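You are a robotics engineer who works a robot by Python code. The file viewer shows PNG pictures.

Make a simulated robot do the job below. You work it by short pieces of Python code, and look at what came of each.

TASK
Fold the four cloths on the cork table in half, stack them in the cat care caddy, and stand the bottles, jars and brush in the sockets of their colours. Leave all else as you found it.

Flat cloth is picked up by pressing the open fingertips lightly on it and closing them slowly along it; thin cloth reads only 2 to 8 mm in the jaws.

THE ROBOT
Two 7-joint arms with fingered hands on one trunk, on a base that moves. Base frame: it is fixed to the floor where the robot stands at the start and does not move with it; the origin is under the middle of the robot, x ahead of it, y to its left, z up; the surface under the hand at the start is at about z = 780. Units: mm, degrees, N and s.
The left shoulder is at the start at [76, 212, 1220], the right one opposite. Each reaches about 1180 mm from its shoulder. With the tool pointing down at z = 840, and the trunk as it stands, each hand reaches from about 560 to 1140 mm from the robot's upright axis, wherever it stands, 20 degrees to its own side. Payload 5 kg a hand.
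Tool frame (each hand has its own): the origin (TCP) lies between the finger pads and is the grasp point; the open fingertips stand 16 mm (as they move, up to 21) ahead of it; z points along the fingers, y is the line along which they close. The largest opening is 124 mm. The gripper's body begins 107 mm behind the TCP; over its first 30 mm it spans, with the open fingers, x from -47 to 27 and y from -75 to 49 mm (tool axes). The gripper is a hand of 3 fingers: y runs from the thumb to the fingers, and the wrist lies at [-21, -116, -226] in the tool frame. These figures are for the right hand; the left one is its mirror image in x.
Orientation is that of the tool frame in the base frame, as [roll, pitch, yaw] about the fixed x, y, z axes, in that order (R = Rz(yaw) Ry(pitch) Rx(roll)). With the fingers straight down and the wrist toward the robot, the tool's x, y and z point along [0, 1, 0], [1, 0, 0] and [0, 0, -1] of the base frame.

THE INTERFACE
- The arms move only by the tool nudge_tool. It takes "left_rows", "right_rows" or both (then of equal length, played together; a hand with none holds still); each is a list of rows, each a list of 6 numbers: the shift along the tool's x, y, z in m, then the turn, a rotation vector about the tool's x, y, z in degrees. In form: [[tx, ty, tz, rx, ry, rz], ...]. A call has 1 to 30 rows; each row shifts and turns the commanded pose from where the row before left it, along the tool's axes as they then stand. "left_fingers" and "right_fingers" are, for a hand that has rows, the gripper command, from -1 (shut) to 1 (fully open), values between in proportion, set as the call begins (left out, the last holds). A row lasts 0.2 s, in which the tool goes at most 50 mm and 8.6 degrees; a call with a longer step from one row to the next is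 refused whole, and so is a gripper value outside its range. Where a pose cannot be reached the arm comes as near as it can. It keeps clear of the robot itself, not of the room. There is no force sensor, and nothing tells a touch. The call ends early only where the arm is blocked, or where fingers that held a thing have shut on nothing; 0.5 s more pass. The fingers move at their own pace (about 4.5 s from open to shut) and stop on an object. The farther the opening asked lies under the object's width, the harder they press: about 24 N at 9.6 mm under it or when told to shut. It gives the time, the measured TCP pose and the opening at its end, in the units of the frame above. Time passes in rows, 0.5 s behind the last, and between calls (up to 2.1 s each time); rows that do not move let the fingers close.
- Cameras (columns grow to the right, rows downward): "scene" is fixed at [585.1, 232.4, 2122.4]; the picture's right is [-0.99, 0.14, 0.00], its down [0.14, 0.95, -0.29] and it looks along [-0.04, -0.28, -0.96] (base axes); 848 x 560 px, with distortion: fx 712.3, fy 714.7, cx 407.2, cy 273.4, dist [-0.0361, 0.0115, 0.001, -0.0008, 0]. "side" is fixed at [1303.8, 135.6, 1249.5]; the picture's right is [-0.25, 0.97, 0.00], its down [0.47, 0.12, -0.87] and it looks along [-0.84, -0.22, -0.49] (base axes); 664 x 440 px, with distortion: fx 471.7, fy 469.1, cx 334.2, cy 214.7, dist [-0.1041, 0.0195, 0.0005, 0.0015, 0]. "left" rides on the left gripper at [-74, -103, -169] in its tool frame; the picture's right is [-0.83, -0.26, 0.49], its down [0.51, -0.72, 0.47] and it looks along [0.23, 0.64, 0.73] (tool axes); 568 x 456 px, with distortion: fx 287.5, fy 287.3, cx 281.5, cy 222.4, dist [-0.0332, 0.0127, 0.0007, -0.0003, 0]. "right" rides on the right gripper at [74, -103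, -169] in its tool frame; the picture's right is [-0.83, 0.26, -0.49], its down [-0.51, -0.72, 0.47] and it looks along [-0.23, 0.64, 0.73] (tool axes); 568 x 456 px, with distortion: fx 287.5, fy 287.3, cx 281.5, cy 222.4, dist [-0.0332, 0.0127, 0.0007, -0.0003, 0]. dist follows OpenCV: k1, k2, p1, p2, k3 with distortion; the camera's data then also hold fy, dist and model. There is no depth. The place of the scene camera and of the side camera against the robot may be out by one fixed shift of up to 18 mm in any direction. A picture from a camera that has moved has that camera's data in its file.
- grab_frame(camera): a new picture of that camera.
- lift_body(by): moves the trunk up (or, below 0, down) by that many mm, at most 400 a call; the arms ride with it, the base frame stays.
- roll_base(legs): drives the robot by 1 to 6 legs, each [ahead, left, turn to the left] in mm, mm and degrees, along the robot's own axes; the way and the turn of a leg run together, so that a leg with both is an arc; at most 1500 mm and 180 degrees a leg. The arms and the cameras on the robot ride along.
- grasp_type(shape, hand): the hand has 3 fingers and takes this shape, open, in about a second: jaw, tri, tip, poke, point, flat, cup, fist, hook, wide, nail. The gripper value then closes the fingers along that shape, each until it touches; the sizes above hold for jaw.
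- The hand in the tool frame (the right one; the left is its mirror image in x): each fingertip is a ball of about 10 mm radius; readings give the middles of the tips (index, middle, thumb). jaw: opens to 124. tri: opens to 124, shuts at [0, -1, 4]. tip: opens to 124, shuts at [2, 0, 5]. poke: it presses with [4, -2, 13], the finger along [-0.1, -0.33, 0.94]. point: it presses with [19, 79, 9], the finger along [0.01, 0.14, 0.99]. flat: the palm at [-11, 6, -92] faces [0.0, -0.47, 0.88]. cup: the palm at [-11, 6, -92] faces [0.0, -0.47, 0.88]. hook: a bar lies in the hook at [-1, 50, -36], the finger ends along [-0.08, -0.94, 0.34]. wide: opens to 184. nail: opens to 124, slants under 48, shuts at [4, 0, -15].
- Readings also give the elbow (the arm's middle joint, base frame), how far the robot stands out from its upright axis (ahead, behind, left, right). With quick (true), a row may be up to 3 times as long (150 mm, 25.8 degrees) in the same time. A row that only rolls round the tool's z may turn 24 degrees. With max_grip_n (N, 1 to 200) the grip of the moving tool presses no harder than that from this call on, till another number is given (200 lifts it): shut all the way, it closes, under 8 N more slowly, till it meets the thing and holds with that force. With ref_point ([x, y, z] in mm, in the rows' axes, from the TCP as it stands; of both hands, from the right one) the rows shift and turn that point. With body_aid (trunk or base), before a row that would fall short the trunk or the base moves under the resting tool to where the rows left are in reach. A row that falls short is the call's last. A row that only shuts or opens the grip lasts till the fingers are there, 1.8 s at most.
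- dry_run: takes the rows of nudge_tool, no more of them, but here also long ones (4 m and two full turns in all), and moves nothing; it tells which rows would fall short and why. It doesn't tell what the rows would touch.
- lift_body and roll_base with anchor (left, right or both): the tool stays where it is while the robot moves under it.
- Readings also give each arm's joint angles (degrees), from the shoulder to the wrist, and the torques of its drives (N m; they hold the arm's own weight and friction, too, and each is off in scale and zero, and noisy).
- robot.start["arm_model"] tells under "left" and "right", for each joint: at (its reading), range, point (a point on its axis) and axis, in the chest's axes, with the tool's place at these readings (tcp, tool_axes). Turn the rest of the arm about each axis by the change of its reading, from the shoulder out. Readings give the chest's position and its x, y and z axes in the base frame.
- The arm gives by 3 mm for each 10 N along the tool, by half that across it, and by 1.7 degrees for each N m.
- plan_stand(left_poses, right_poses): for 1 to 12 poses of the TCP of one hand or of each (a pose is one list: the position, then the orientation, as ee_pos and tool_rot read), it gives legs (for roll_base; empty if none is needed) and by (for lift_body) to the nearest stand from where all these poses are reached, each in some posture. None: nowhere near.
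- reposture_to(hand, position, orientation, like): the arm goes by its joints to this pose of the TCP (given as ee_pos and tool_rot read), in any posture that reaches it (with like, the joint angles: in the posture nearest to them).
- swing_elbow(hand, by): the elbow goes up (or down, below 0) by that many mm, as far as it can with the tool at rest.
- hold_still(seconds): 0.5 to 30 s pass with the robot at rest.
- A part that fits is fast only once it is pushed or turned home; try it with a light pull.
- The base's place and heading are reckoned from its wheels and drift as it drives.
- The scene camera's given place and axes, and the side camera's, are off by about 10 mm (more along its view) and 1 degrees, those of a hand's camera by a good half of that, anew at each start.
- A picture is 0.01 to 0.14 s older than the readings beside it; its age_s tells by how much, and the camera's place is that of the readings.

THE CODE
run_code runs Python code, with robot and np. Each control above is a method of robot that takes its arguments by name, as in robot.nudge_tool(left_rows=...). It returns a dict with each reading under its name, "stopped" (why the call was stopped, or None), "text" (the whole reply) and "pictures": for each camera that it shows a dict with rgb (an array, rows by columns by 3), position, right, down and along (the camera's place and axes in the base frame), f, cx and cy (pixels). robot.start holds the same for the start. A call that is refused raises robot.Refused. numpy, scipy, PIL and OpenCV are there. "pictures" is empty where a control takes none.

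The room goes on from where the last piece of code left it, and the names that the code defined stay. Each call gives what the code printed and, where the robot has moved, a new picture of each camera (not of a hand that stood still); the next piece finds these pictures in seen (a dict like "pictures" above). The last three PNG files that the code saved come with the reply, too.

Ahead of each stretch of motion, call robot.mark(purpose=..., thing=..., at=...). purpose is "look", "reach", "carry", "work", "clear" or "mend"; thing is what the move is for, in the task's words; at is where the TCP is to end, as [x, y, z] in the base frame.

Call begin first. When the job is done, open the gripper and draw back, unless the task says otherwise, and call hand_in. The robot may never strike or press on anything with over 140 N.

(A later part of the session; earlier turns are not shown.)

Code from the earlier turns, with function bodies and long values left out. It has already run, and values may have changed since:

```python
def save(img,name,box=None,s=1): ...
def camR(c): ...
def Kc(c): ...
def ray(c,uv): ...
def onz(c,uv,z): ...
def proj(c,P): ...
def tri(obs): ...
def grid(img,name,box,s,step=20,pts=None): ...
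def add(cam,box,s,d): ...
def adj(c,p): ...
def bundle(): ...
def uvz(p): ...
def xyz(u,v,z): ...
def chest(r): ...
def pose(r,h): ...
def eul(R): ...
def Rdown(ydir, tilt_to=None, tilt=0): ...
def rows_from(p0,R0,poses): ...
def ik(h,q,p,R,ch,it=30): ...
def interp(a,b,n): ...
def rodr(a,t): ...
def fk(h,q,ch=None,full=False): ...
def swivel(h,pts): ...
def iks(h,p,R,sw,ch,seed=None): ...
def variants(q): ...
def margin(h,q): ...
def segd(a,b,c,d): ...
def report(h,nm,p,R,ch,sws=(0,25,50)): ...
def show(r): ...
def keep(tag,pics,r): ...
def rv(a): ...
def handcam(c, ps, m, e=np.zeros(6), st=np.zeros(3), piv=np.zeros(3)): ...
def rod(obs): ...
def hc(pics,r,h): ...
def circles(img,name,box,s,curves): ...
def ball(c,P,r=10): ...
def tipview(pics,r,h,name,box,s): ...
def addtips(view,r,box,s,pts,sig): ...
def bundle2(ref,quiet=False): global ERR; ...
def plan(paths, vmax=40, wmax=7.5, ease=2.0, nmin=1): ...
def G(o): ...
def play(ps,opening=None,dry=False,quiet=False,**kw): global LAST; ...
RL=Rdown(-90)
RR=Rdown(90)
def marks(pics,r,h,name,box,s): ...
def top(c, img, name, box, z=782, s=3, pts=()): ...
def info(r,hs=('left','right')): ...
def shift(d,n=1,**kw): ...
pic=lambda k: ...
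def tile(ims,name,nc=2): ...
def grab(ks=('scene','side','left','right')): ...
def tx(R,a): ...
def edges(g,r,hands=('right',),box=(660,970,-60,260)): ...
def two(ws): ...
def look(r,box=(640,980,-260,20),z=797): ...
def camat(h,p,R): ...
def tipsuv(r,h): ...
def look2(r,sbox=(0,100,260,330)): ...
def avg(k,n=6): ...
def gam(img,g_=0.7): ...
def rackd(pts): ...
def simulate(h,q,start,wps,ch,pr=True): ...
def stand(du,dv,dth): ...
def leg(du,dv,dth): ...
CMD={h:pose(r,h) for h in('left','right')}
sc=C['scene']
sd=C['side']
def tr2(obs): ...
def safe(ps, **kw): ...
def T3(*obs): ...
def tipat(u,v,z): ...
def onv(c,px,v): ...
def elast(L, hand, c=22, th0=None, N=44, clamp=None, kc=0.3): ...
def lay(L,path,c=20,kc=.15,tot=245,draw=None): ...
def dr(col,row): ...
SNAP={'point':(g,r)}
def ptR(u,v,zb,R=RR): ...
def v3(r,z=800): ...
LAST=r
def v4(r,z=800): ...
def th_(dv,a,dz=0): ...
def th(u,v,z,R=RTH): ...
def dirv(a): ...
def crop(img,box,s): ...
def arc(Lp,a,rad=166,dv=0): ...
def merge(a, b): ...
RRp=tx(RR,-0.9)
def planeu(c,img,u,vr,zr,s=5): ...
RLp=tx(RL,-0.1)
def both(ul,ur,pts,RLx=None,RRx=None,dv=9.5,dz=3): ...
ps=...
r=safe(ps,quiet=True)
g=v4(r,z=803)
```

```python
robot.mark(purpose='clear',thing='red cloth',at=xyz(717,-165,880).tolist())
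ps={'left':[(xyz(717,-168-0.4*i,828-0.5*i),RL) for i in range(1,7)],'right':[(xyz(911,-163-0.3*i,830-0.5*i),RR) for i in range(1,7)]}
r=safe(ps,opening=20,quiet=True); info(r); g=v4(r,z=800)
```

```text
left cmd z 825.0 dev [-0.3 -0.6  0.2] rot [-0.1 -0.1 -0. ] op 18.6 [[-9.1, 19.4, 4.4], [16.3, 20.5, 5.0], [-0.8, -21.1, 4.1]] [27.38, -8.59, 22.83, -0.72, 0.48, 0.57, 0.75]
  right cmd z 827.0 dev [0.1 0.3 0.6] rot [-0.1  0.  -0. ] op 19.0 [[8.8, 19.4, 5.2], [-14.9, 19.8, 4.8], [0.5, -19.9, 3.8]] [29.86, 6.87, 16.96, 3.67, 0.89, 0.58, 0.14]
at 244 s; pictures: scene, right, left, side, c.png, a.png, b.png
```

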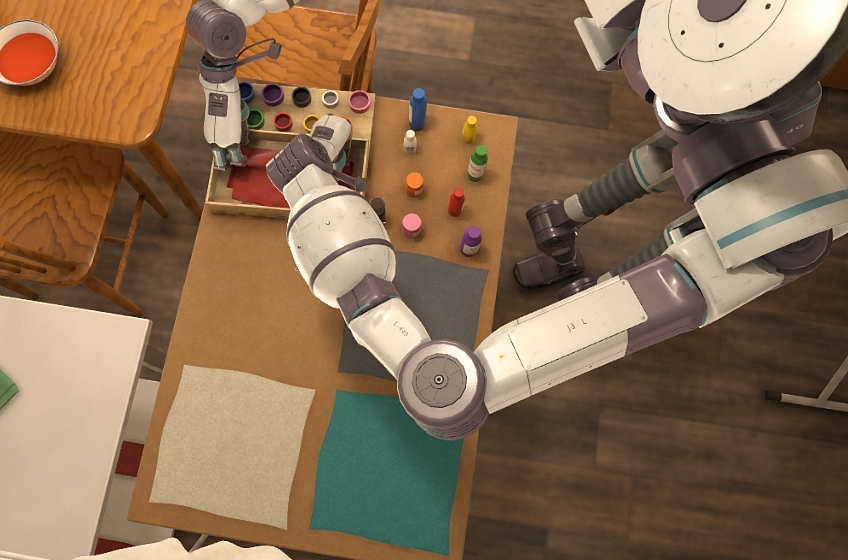

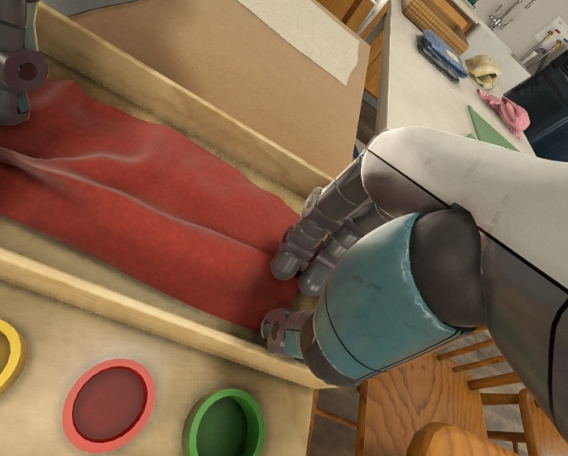

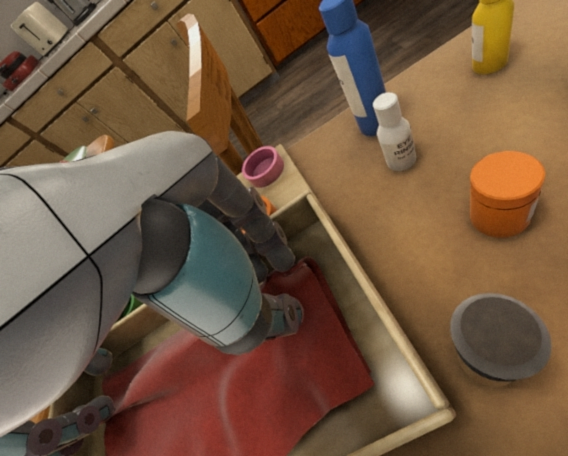

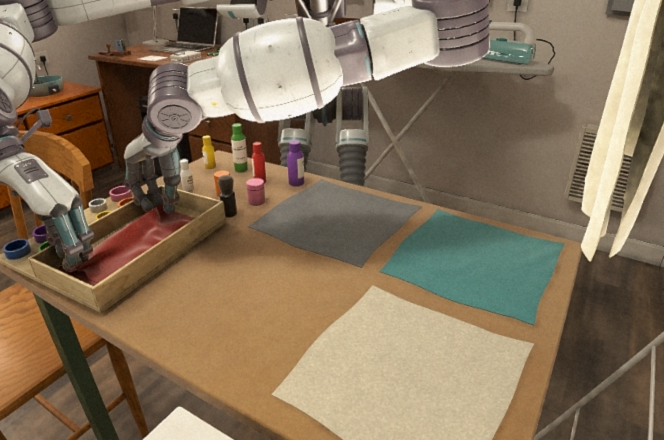

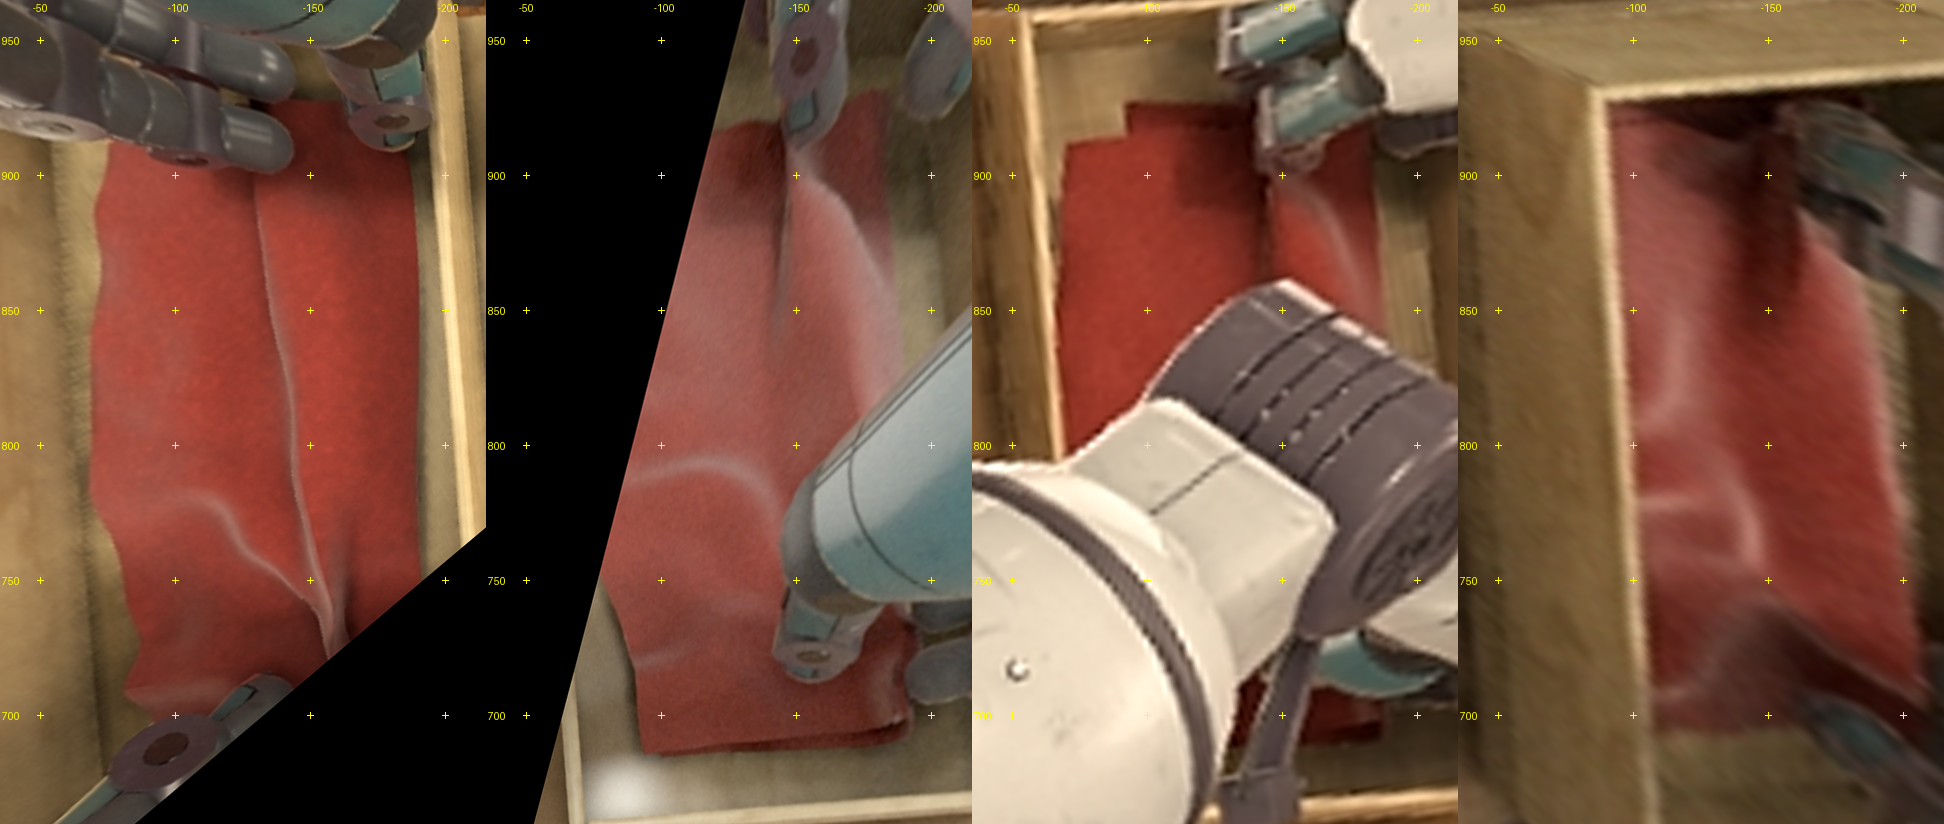

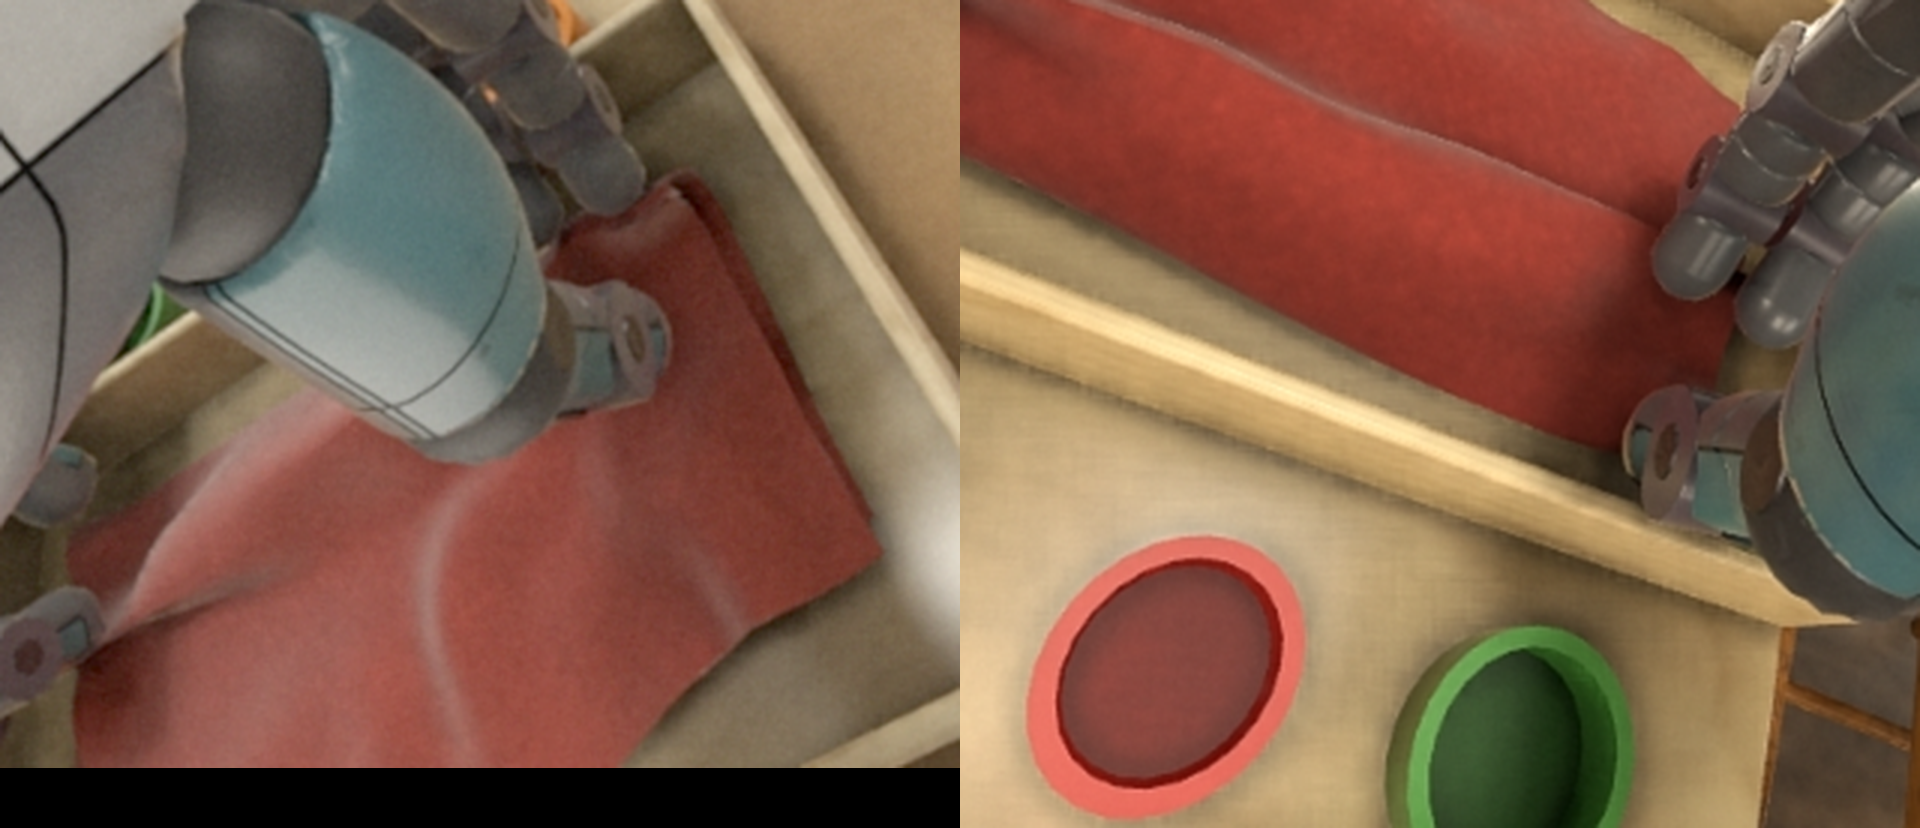

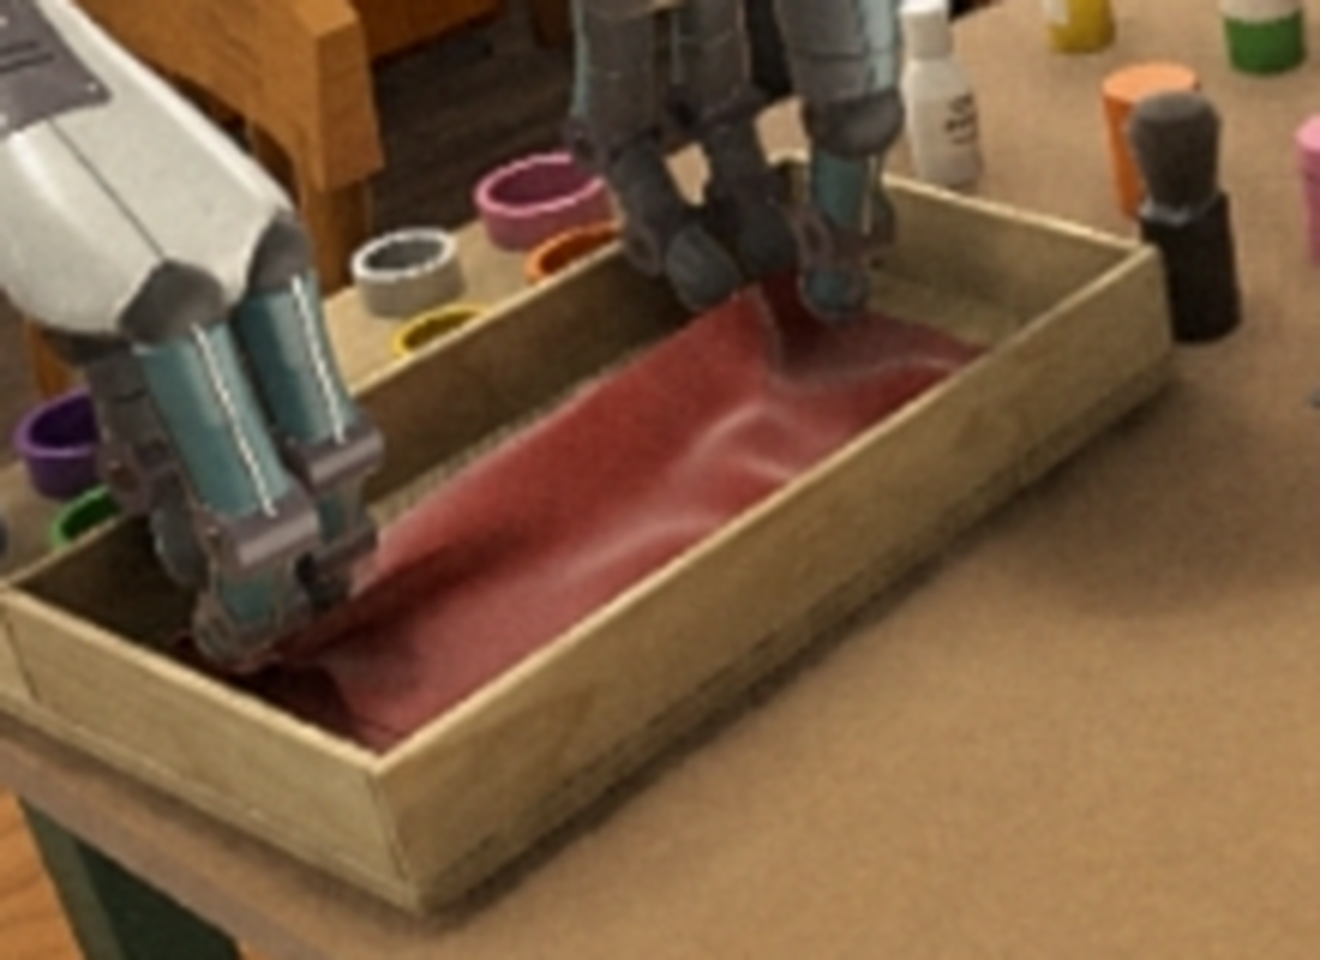

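```python
ch=chest(LAST); qL=np.array(LAST['left_joint angles']); qR=np.array(LAST['right_joint angles'])
print('gray')
qL2=simulate('left',qL,CMD['left'],[('up',(xyz(717,-165,880),RL)),('mid',(xyz(620,60,900),RL)),('pre',(xyz(415,113,830),RL)),('dn',(xyz(415,113,793),RL)),('lift',(xyz(415,113,925),RL)),('m',(xyz(650,100,925),RL)),('rim',(xyz(716,0,905),RL)),('end',(xyz(716,-165,840),RL))],ch)
qR2=simulate('right',qR,CMD['right'],[('up',(xyz(911,-160,880),RR)),('mid',(xyz(820,60,900),RR)),('pre',(xyz(625,107,830),RR)),('dn',(xyz(625,107,793),RR)),('lift',(xyz(625,107,925),RR)),('m',(xyz(850,100,925),RR)),('rim',(xyz(916,0,905),RR)),('end',(xyz(916,-165,840),RR))],ch)
print('teal')
simulate('left',qL2,(xyz(716,-165,840),RL),[('up',(xyz(717,-165,880),RL)),('mid',(xyz(620,60,900),RL)),('pre',(xyz(413,390,830),RL)),('dn',(xyz(413,390,793),RL)),('lift',(xyz(413,390,925),RL))],ch)
simulate('right',qR2,(xyz(916,-165,840),RR),[('up',(xyz(911,-160,880),RR)),('mid',(xyz(820,60,900),RR)),('pre',(xyz(622,385,830),RR)),('dn',(xyz(622,385,793),RR)),('lift',(xyz(622,385,925),RR))],ch)
print('cream')
simulate('left',qL2,(xyz(716,-165,840),RL),[('up',(xyz(717,-165,880),RL)),('mid',(xyz(700,100,900),Rdown(0))),('pre',(xyz(700,392,830),Rdown(78))),('dn',(xyz(700,392,793),Rdown(78))),('lift',(xyz(700,392,925),Rdown(78))),('rim',(xyz(716,0,905),Rdown(78))),('end',(xyz(716,-165,840),Rdown(78)))],ch)
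simulate('right',qR2,(xyz(916,-165,840),RR),[('up',(xyz(911,-160,880),RR)),('mid',(xyz(900,100,900),RR)),('pre',(xyz(910,388,830),RR)),('dn',(xyz(910,388,793),RR)),('lift',(xyz(910,388,925),RR))],ch)
for h in ('left','right'): print(h,uvz(fk(h,np.array(LAST[h+'_joint angles']),ch,True)[2][0]).round(0))
tile([top(sc,g['scene']['rgb'],None,(370,970,-380,560),s=1.5)],'b.png',1)
```

```text
gray
left up [115.  10. -99.  92. 112. -52. -47.] err 0.0 elbow [ 457.  284. 1184.] rack 269
left mid [116.  37. -98. 106. 117. -59. -60.] err 0.0 elbow [ 290.  436. 1196.] rack 153
left pre [ 111.   61. -106.  129.  106.  -53.  -62.] err 0.0 elbow [ 101.  492. 1177.] rack 160
left dn [ 108.   59. -107.  127.  104.  -51.  -64.] err 0.0 elbow [ 108.  489. 1161.] rack 244
left lift [ 119.   63. -101.  133.  114.  -59.  -59.] err 0.0 elbow [  88.  495. 1215.] rack 231
left m [117.  37. -97. 100. 121. -64. -65.] err 0.0 elbow [ 291.  436. 1208.] rack 151
left rim [116.  24. -98.  92. 119. -60. -61.] err 0.0 elbow [ 382.  372. 1197.] rack 150
left end [ 113.    9. -102.   91.  112.  -49.  -49.] err 0.0 elbow [ 458.  279. 1169.] rack 190
right up [107.  65. -89.  93. 110. -52. -44.] err 0.0 elbow [ 661. -619. 1177.] rack 792
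right mid [113.  47. -93.  98.  94. -47. -15.] err 0.0 elbow [ 724. -479. 1183.] rack 568
right pre [107.  42. -98. 117.  62. -45.  22.] err 0.0 elbow [ 729. -435. 1142.] rack 521
right dn [ 105.   41. -100.  115.   59.  -43.   22.] err 0.0 elbow [ 725. -432. 1122.] rack 521
right lift [115.  43. -95. 120.  71. -50.  21.] err 0.0 elbow [ 733. -441. 1194.] rack 521
right m [114.  42. -91.  90.  97. -50. -18.] err 0.0 elbow [ 734. -435. 1188.] rack 521
right rim [110.  50. -89.  86. 104. -52. -33.] err 0.0 elbow [ 718. -498. 1175.] rack 537
right end [103.  65. -88.  91. 110. -50. -47.] err 0.0 elbow [ 662. -615. 1159.] rack 647
teal
left up [ 116.   10. -101.   92.  114.  -51.  -47.] err 0.0 elbow [ 458.  283. 1192.] rack 268
left mid [ 117.   37. -100.  106.  118.  -58.  -61.] err 0.0 elbow [ 291.  436. 1204.] rack 151
left pre [ 111.   71. -101.  102.  122.  -74.  -98.] err 0.0 elbow [  13.  492. 1191.] rack 101
left dn [ 109.   70. -102.  100.  122.  -72. -101.] err 0.0 elbow [  22.  492. 1180.] rack 102
left lift [118.  74. -98. 105. 125. -82. -93.] err 0.0 elbow [  -4.  491. 1215.] rack 72
right up [106.  65. -87.  93. 109. -52. -44.] err 0.0 elbow [ 661. -619. 1173.] rack 792
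right mid [111.  47. -92.  98.  93. -48. -15.] err 0.0 elbow [ 723. -480. 1176.] rack 568
right pre [108.   8. -96.  80.  72. -45.  16.] err 0.0 elbow [ 692. -164. 1132.] rack 243
right dn [106.   8. -97.  78.  70. -42.  15.] err 0.0 elbow [ 686. -162. 1112.] rack 243
right lift [114.   9. -93.  83.  77. -50.  16.] err 0.0 elbow [ 702. -169. 1184.] rack 243
cream
left up [ 116.   10. -101.   92.  114.  -51.  -47.] err 0.0 elbow [ 458.  283. 1192.] rack 268
left mid [ 128.   35. -114.  117.   52.  -52.   71.] err 0.0 elbow [ 302.  427. 1278.] rack 131
left pre [ 120.   39. -113.   95.   54.  -82.  116.] err 0.0 elbow [ 277.  444. 1220.] rack 136
left dn [ 118.   38. -114.   94.   52.  -80.  117.] err 0.0 elbow [ 283.  440. 1201.] rack 147
left lift [ 127.   41. -111.   99.   59.  -87.  112.] err 0.0 elbow [ 261.  449. 1267.] rack 135
left rim [ 123.    7. -106.  103.   70. -105.  145.] err 0.0 elbow [ 469.  267. 1250.] rack 134
left end [ 116.  -11. -107.   92.   70. -107.  153.] err 0.0 elbow [ 527.  126. 1190.] rack 276
right up [106.  65. -87.  93. 109. -52. -44.] err 0.0 elbow [ 661. -619. 1173.] rack 792
right mid [111.  39. -90.  81. 101. -50. -27.] err 0.0 elbow [ 735. -415. 1170.] rack 532
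right pre [107. -14. -81.   2. 110. -56. -58.] err 13.8 elbow [ 587.  -13. 1139.] rack 257
right dn [105. -14. -78.   2. 107. -54. -60.] err 22.3 elbow [ 584.  -16. 1120.] rack 257
right lift [114. -14. -78.   2. 106. -61. -54.] err 22.3 elbow [ 592.  -10. 1190.] rack 242
left [ 101.  -58. 1221.]
right [ 222. -283. 1221.]
at 244 s; pictures: b.png
```

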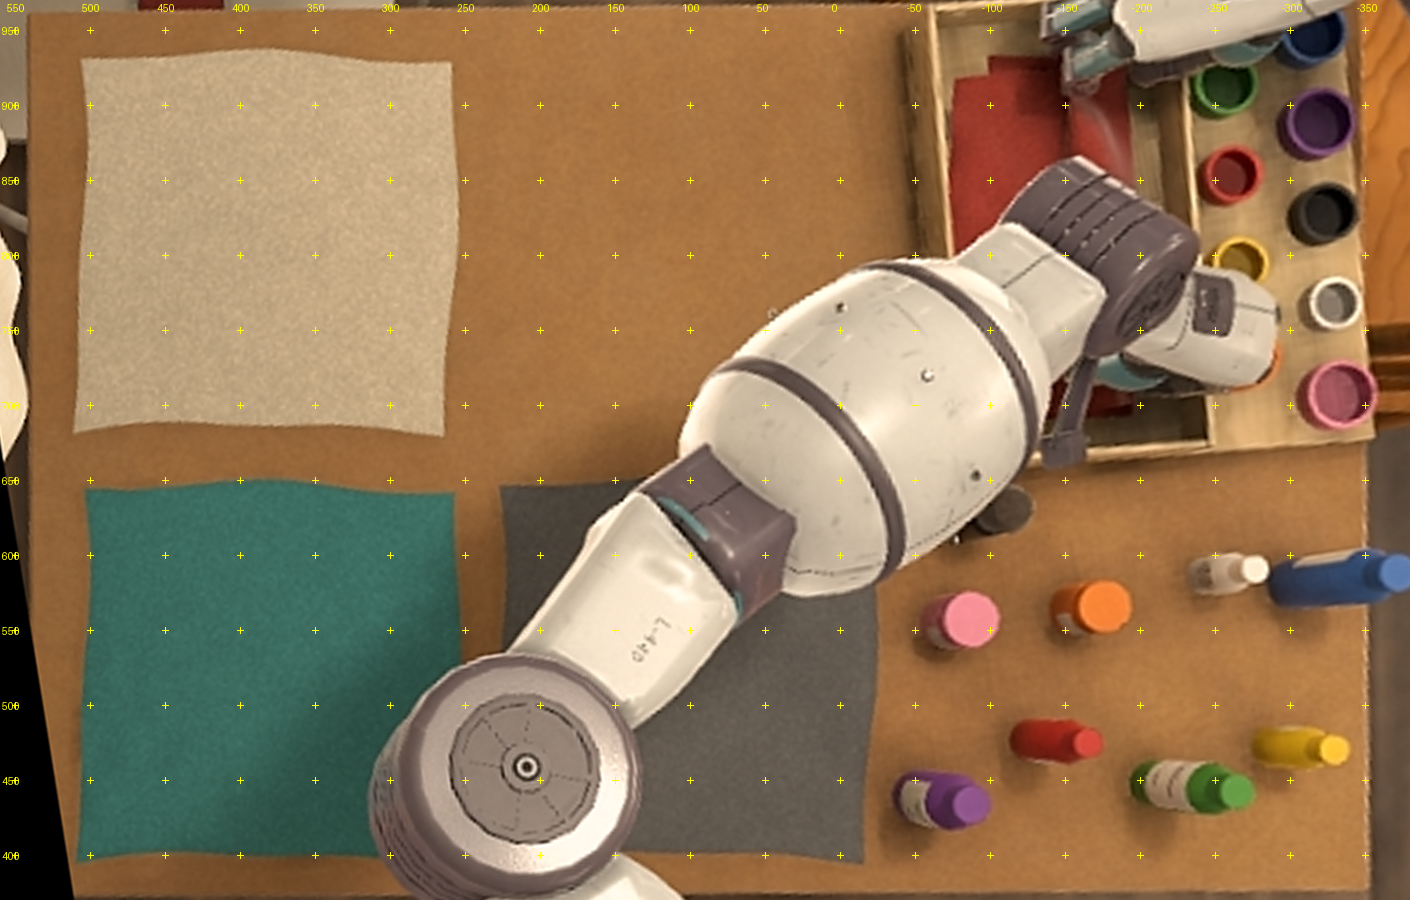

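```python
robot.mark(purpose='reach',thing='gray cloth',at=xyz(422,113,792.5).tolist())
ps=plan({'left':[(xyz(717,-163,858),RL),(xyz(705,-90,900),RL),(xyz(620,50,900),RL),(xyz(455,110,860),RL),(xyz(422,113,815),RLp)],
 'right':[(xyz(911,-159,860),RR),(xyz(905,-88,900),RR),(xyz(825,50,900),RR),(xyz(662,107,860),RR),(xyz(629,109,818),RRp)]},vmax=42,ease=1.5)
if play(ps,dry=True):
    r=safe(ps,opening=50,quiet=True); info(r)
    g={k:avg(k,4) for k in ('scene','side','left','right')}
    edges(g,r,('right','left'),box=(370,680,-50,260))
    tile([top(sc,g['scene']['rgb'],None,(650,975,-360,-30),z=800,s=2.8),crop(g['side']['rgb'],(20,170,250,330),4.3)],'a.png')
```

```text
dry 15 every row is in reach
  left cmd z 815.0 dev [-0.5 -0.8  0.3] rot [-0.  -0.1 -0.1] op 46.7 [[-8.7, 35.1, 4.1], [16.1, 34.3, 4.6], [0.5, -36.3, 3.3]] [16.66, -3.62, 19.21, 3.24, 0.83, 0.35, 0.82]
  right cmd z 818.0 dev [-0.7 -0.6  1. ] rot [0.2 0.1 0.1] op 47.9 [[8.9, 34.8, 5.6], [-16.4, 34.7, 4.9], [-0.4, -36.5, 4.1]] [33.28, 2.65, 15.91, 5.93, -0.05, 1.22, 0.16]
at 247 s; pictures: scene, right, left, side, b.png, a.png
```

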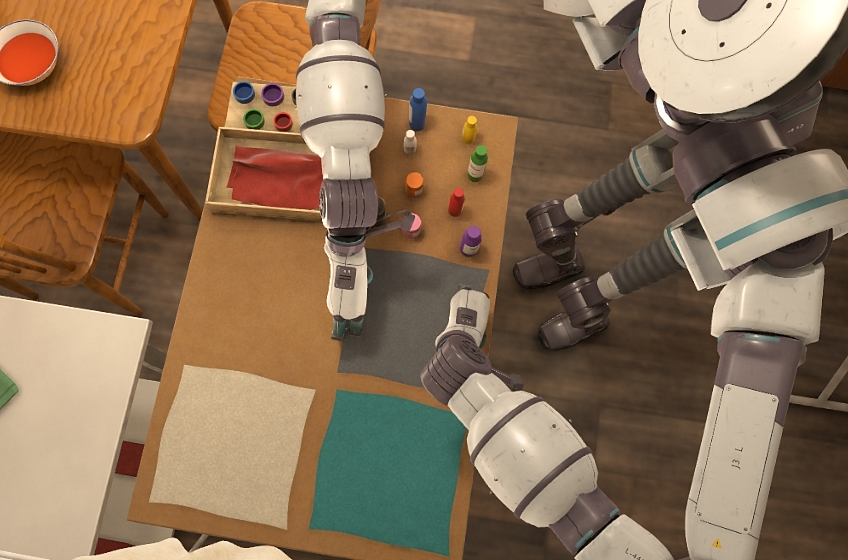

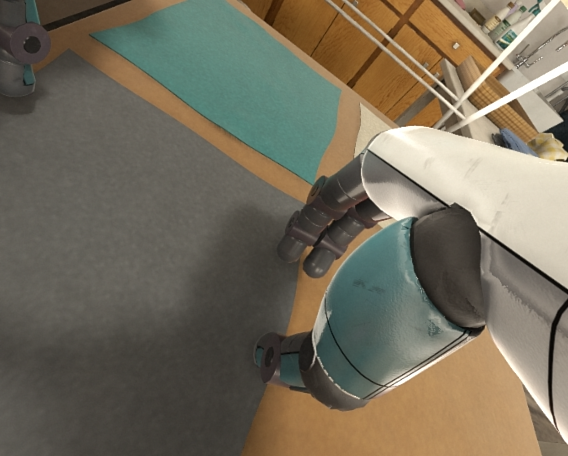

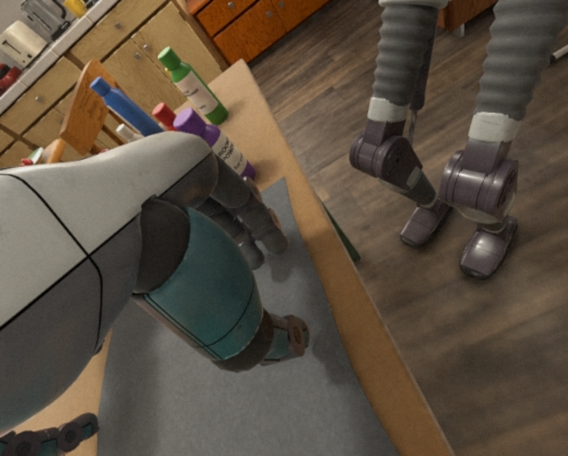

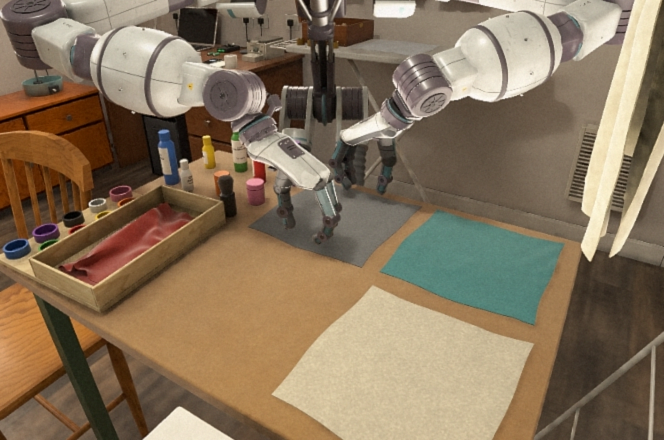

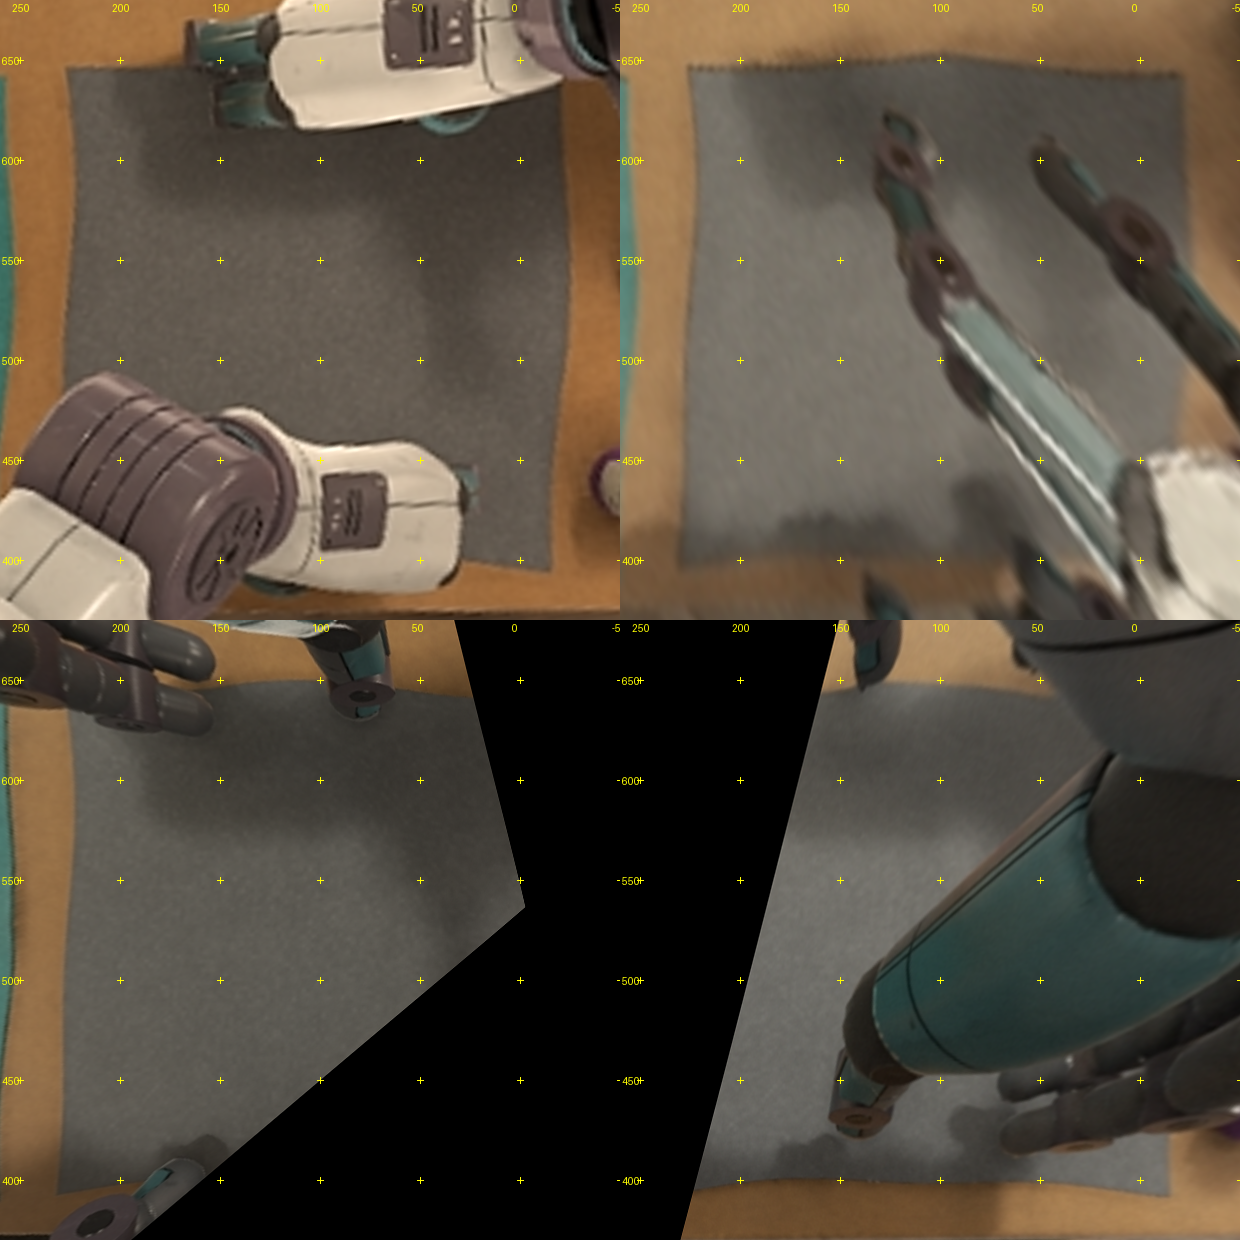

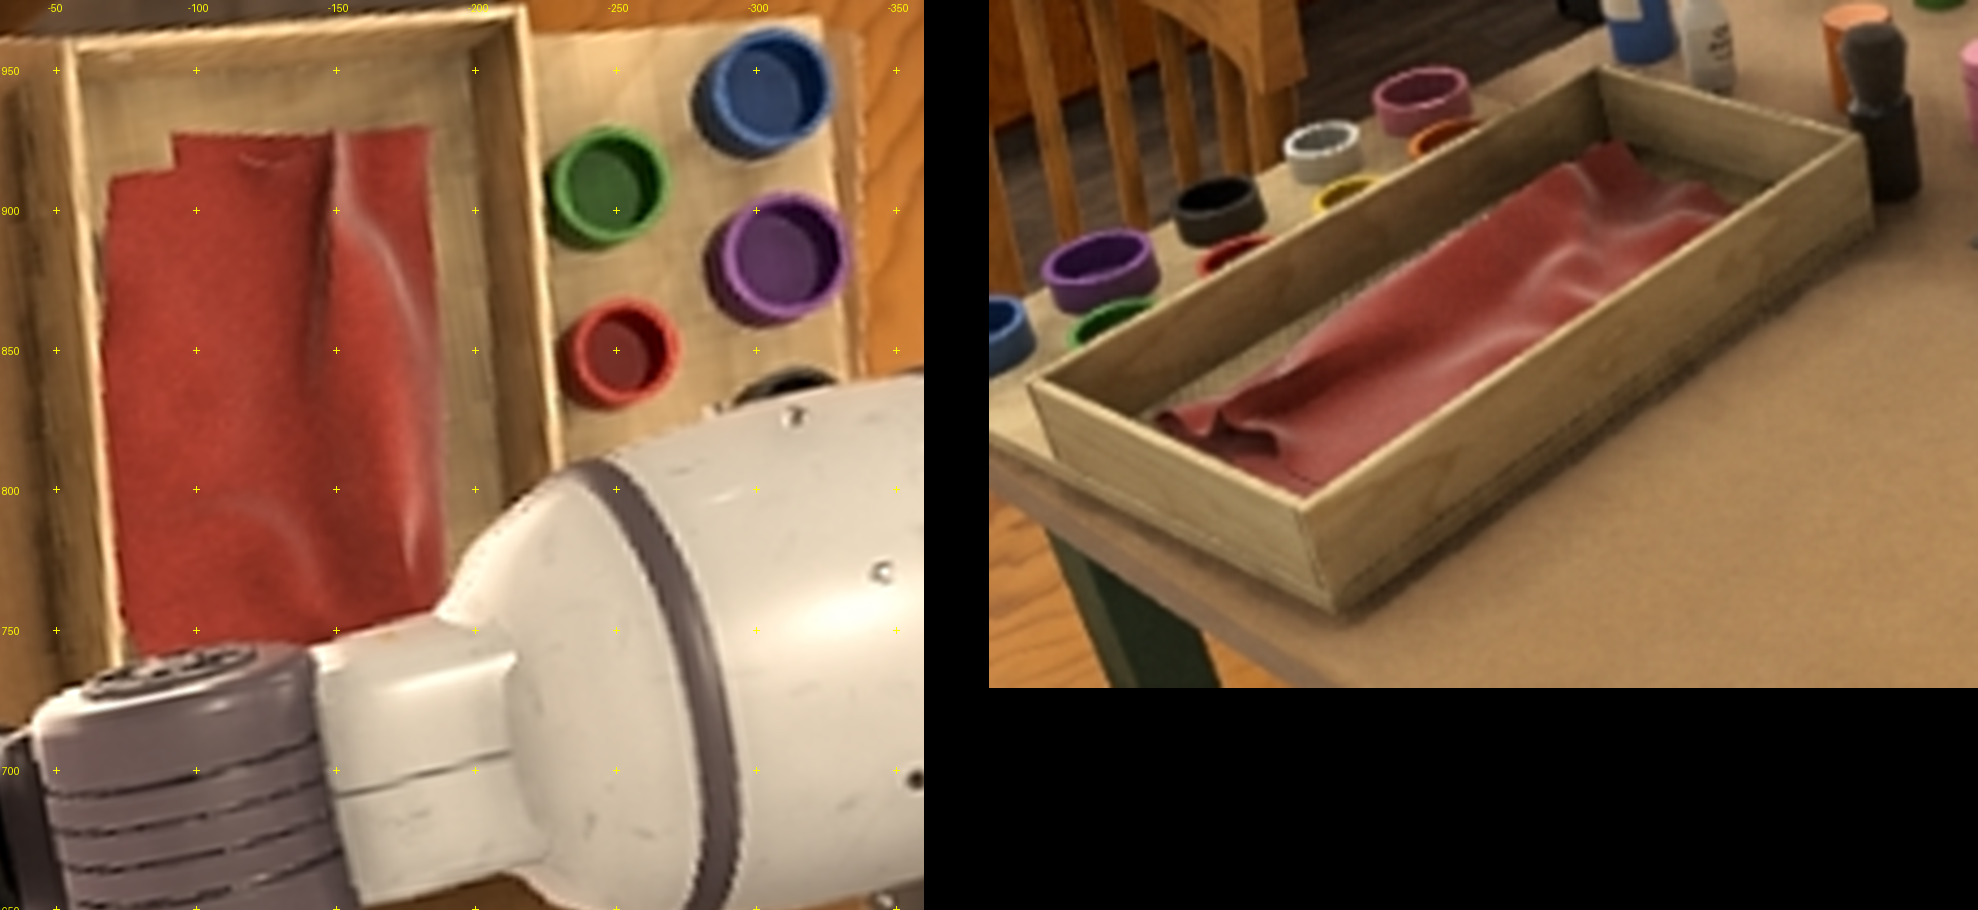

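```python
SNAP['red']=(g,r)
ps=plan({'left':[(xyz(421,112,803),RLp),(xyz(421,112,792.5),RLp)],'right':[(xyz(628,112.5,806),RRp),(xyz(628,112.5,794.5),RRp)]},vmax=8,ease=1.5)
r=safe(ps,quiet=True); info(r)
robot.mark(purpose='work',thing='gray cloth',at=xyz(421,112,925).tolist())
r=safe({h:[CMD[h]]*11 for h in CMD},opening=0,quiet=True); info(r)
g=grab(); edges(g,r,('right','left'),box=(370,680,-50,260))
tile([top(sc,g['scene']['rgb'],None,(640,975,-240,-30),z=830,s=3.5),top(sd,g['side']['rgb'],None,(640,975,-240,-30),z=830,s=3.5)],'a.png')
```

```text
left cmd z 792.5 dev [-0.3 -1.8  3.8] rot [-0.3 -0.1 -0.1] op 48.6 [[-8.6, 33.5, 4.8], [16.1, 34.3, 4.6], [0.5, -36.3, 3.3]] [14.72, -2.83, 14.07, 1.35, -0.31, 0.15, 0.57]
  right cmd z 794.5 dev [-0.8  0.2  4.9] rot [ 0.3  0.  -0. ] op 48.3 [[8.9, 34.8, 5.6], [-16.4, 34.7, 4.9], [-0.2, -35.4, 3.9]] [27.74, 2.25, 11.9, 5.59, -0.02, 0.59, 0.17]
  left cmd z 792.5 dev [ 0.7 -2.2  2.6] rot [-0.2  0.  -0.1] op 10.6 [[-9.9, 24.4, 3.4], [16.4, 17.9, 4.3], [-1.5, 5.7, 0.1]] [15.89, -1.12, 16.14, 2.02, 0.27, -0.28, 0.8]
  right cmd z 794.5 dev [-0.6 -0.4  3.7] rot [-0.   0.1  0. ] op 0.0 [[9.2, -2.5, 2.6], [-14.4, -4.4, 1.5], [1.7, -16.3, 3.3]] [30.36, 1.27, 13.13, 5.42, -0.23, 0.94, 0.14]
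at 254 s; pictures: scene, right, left, side, b.png, a.png
```

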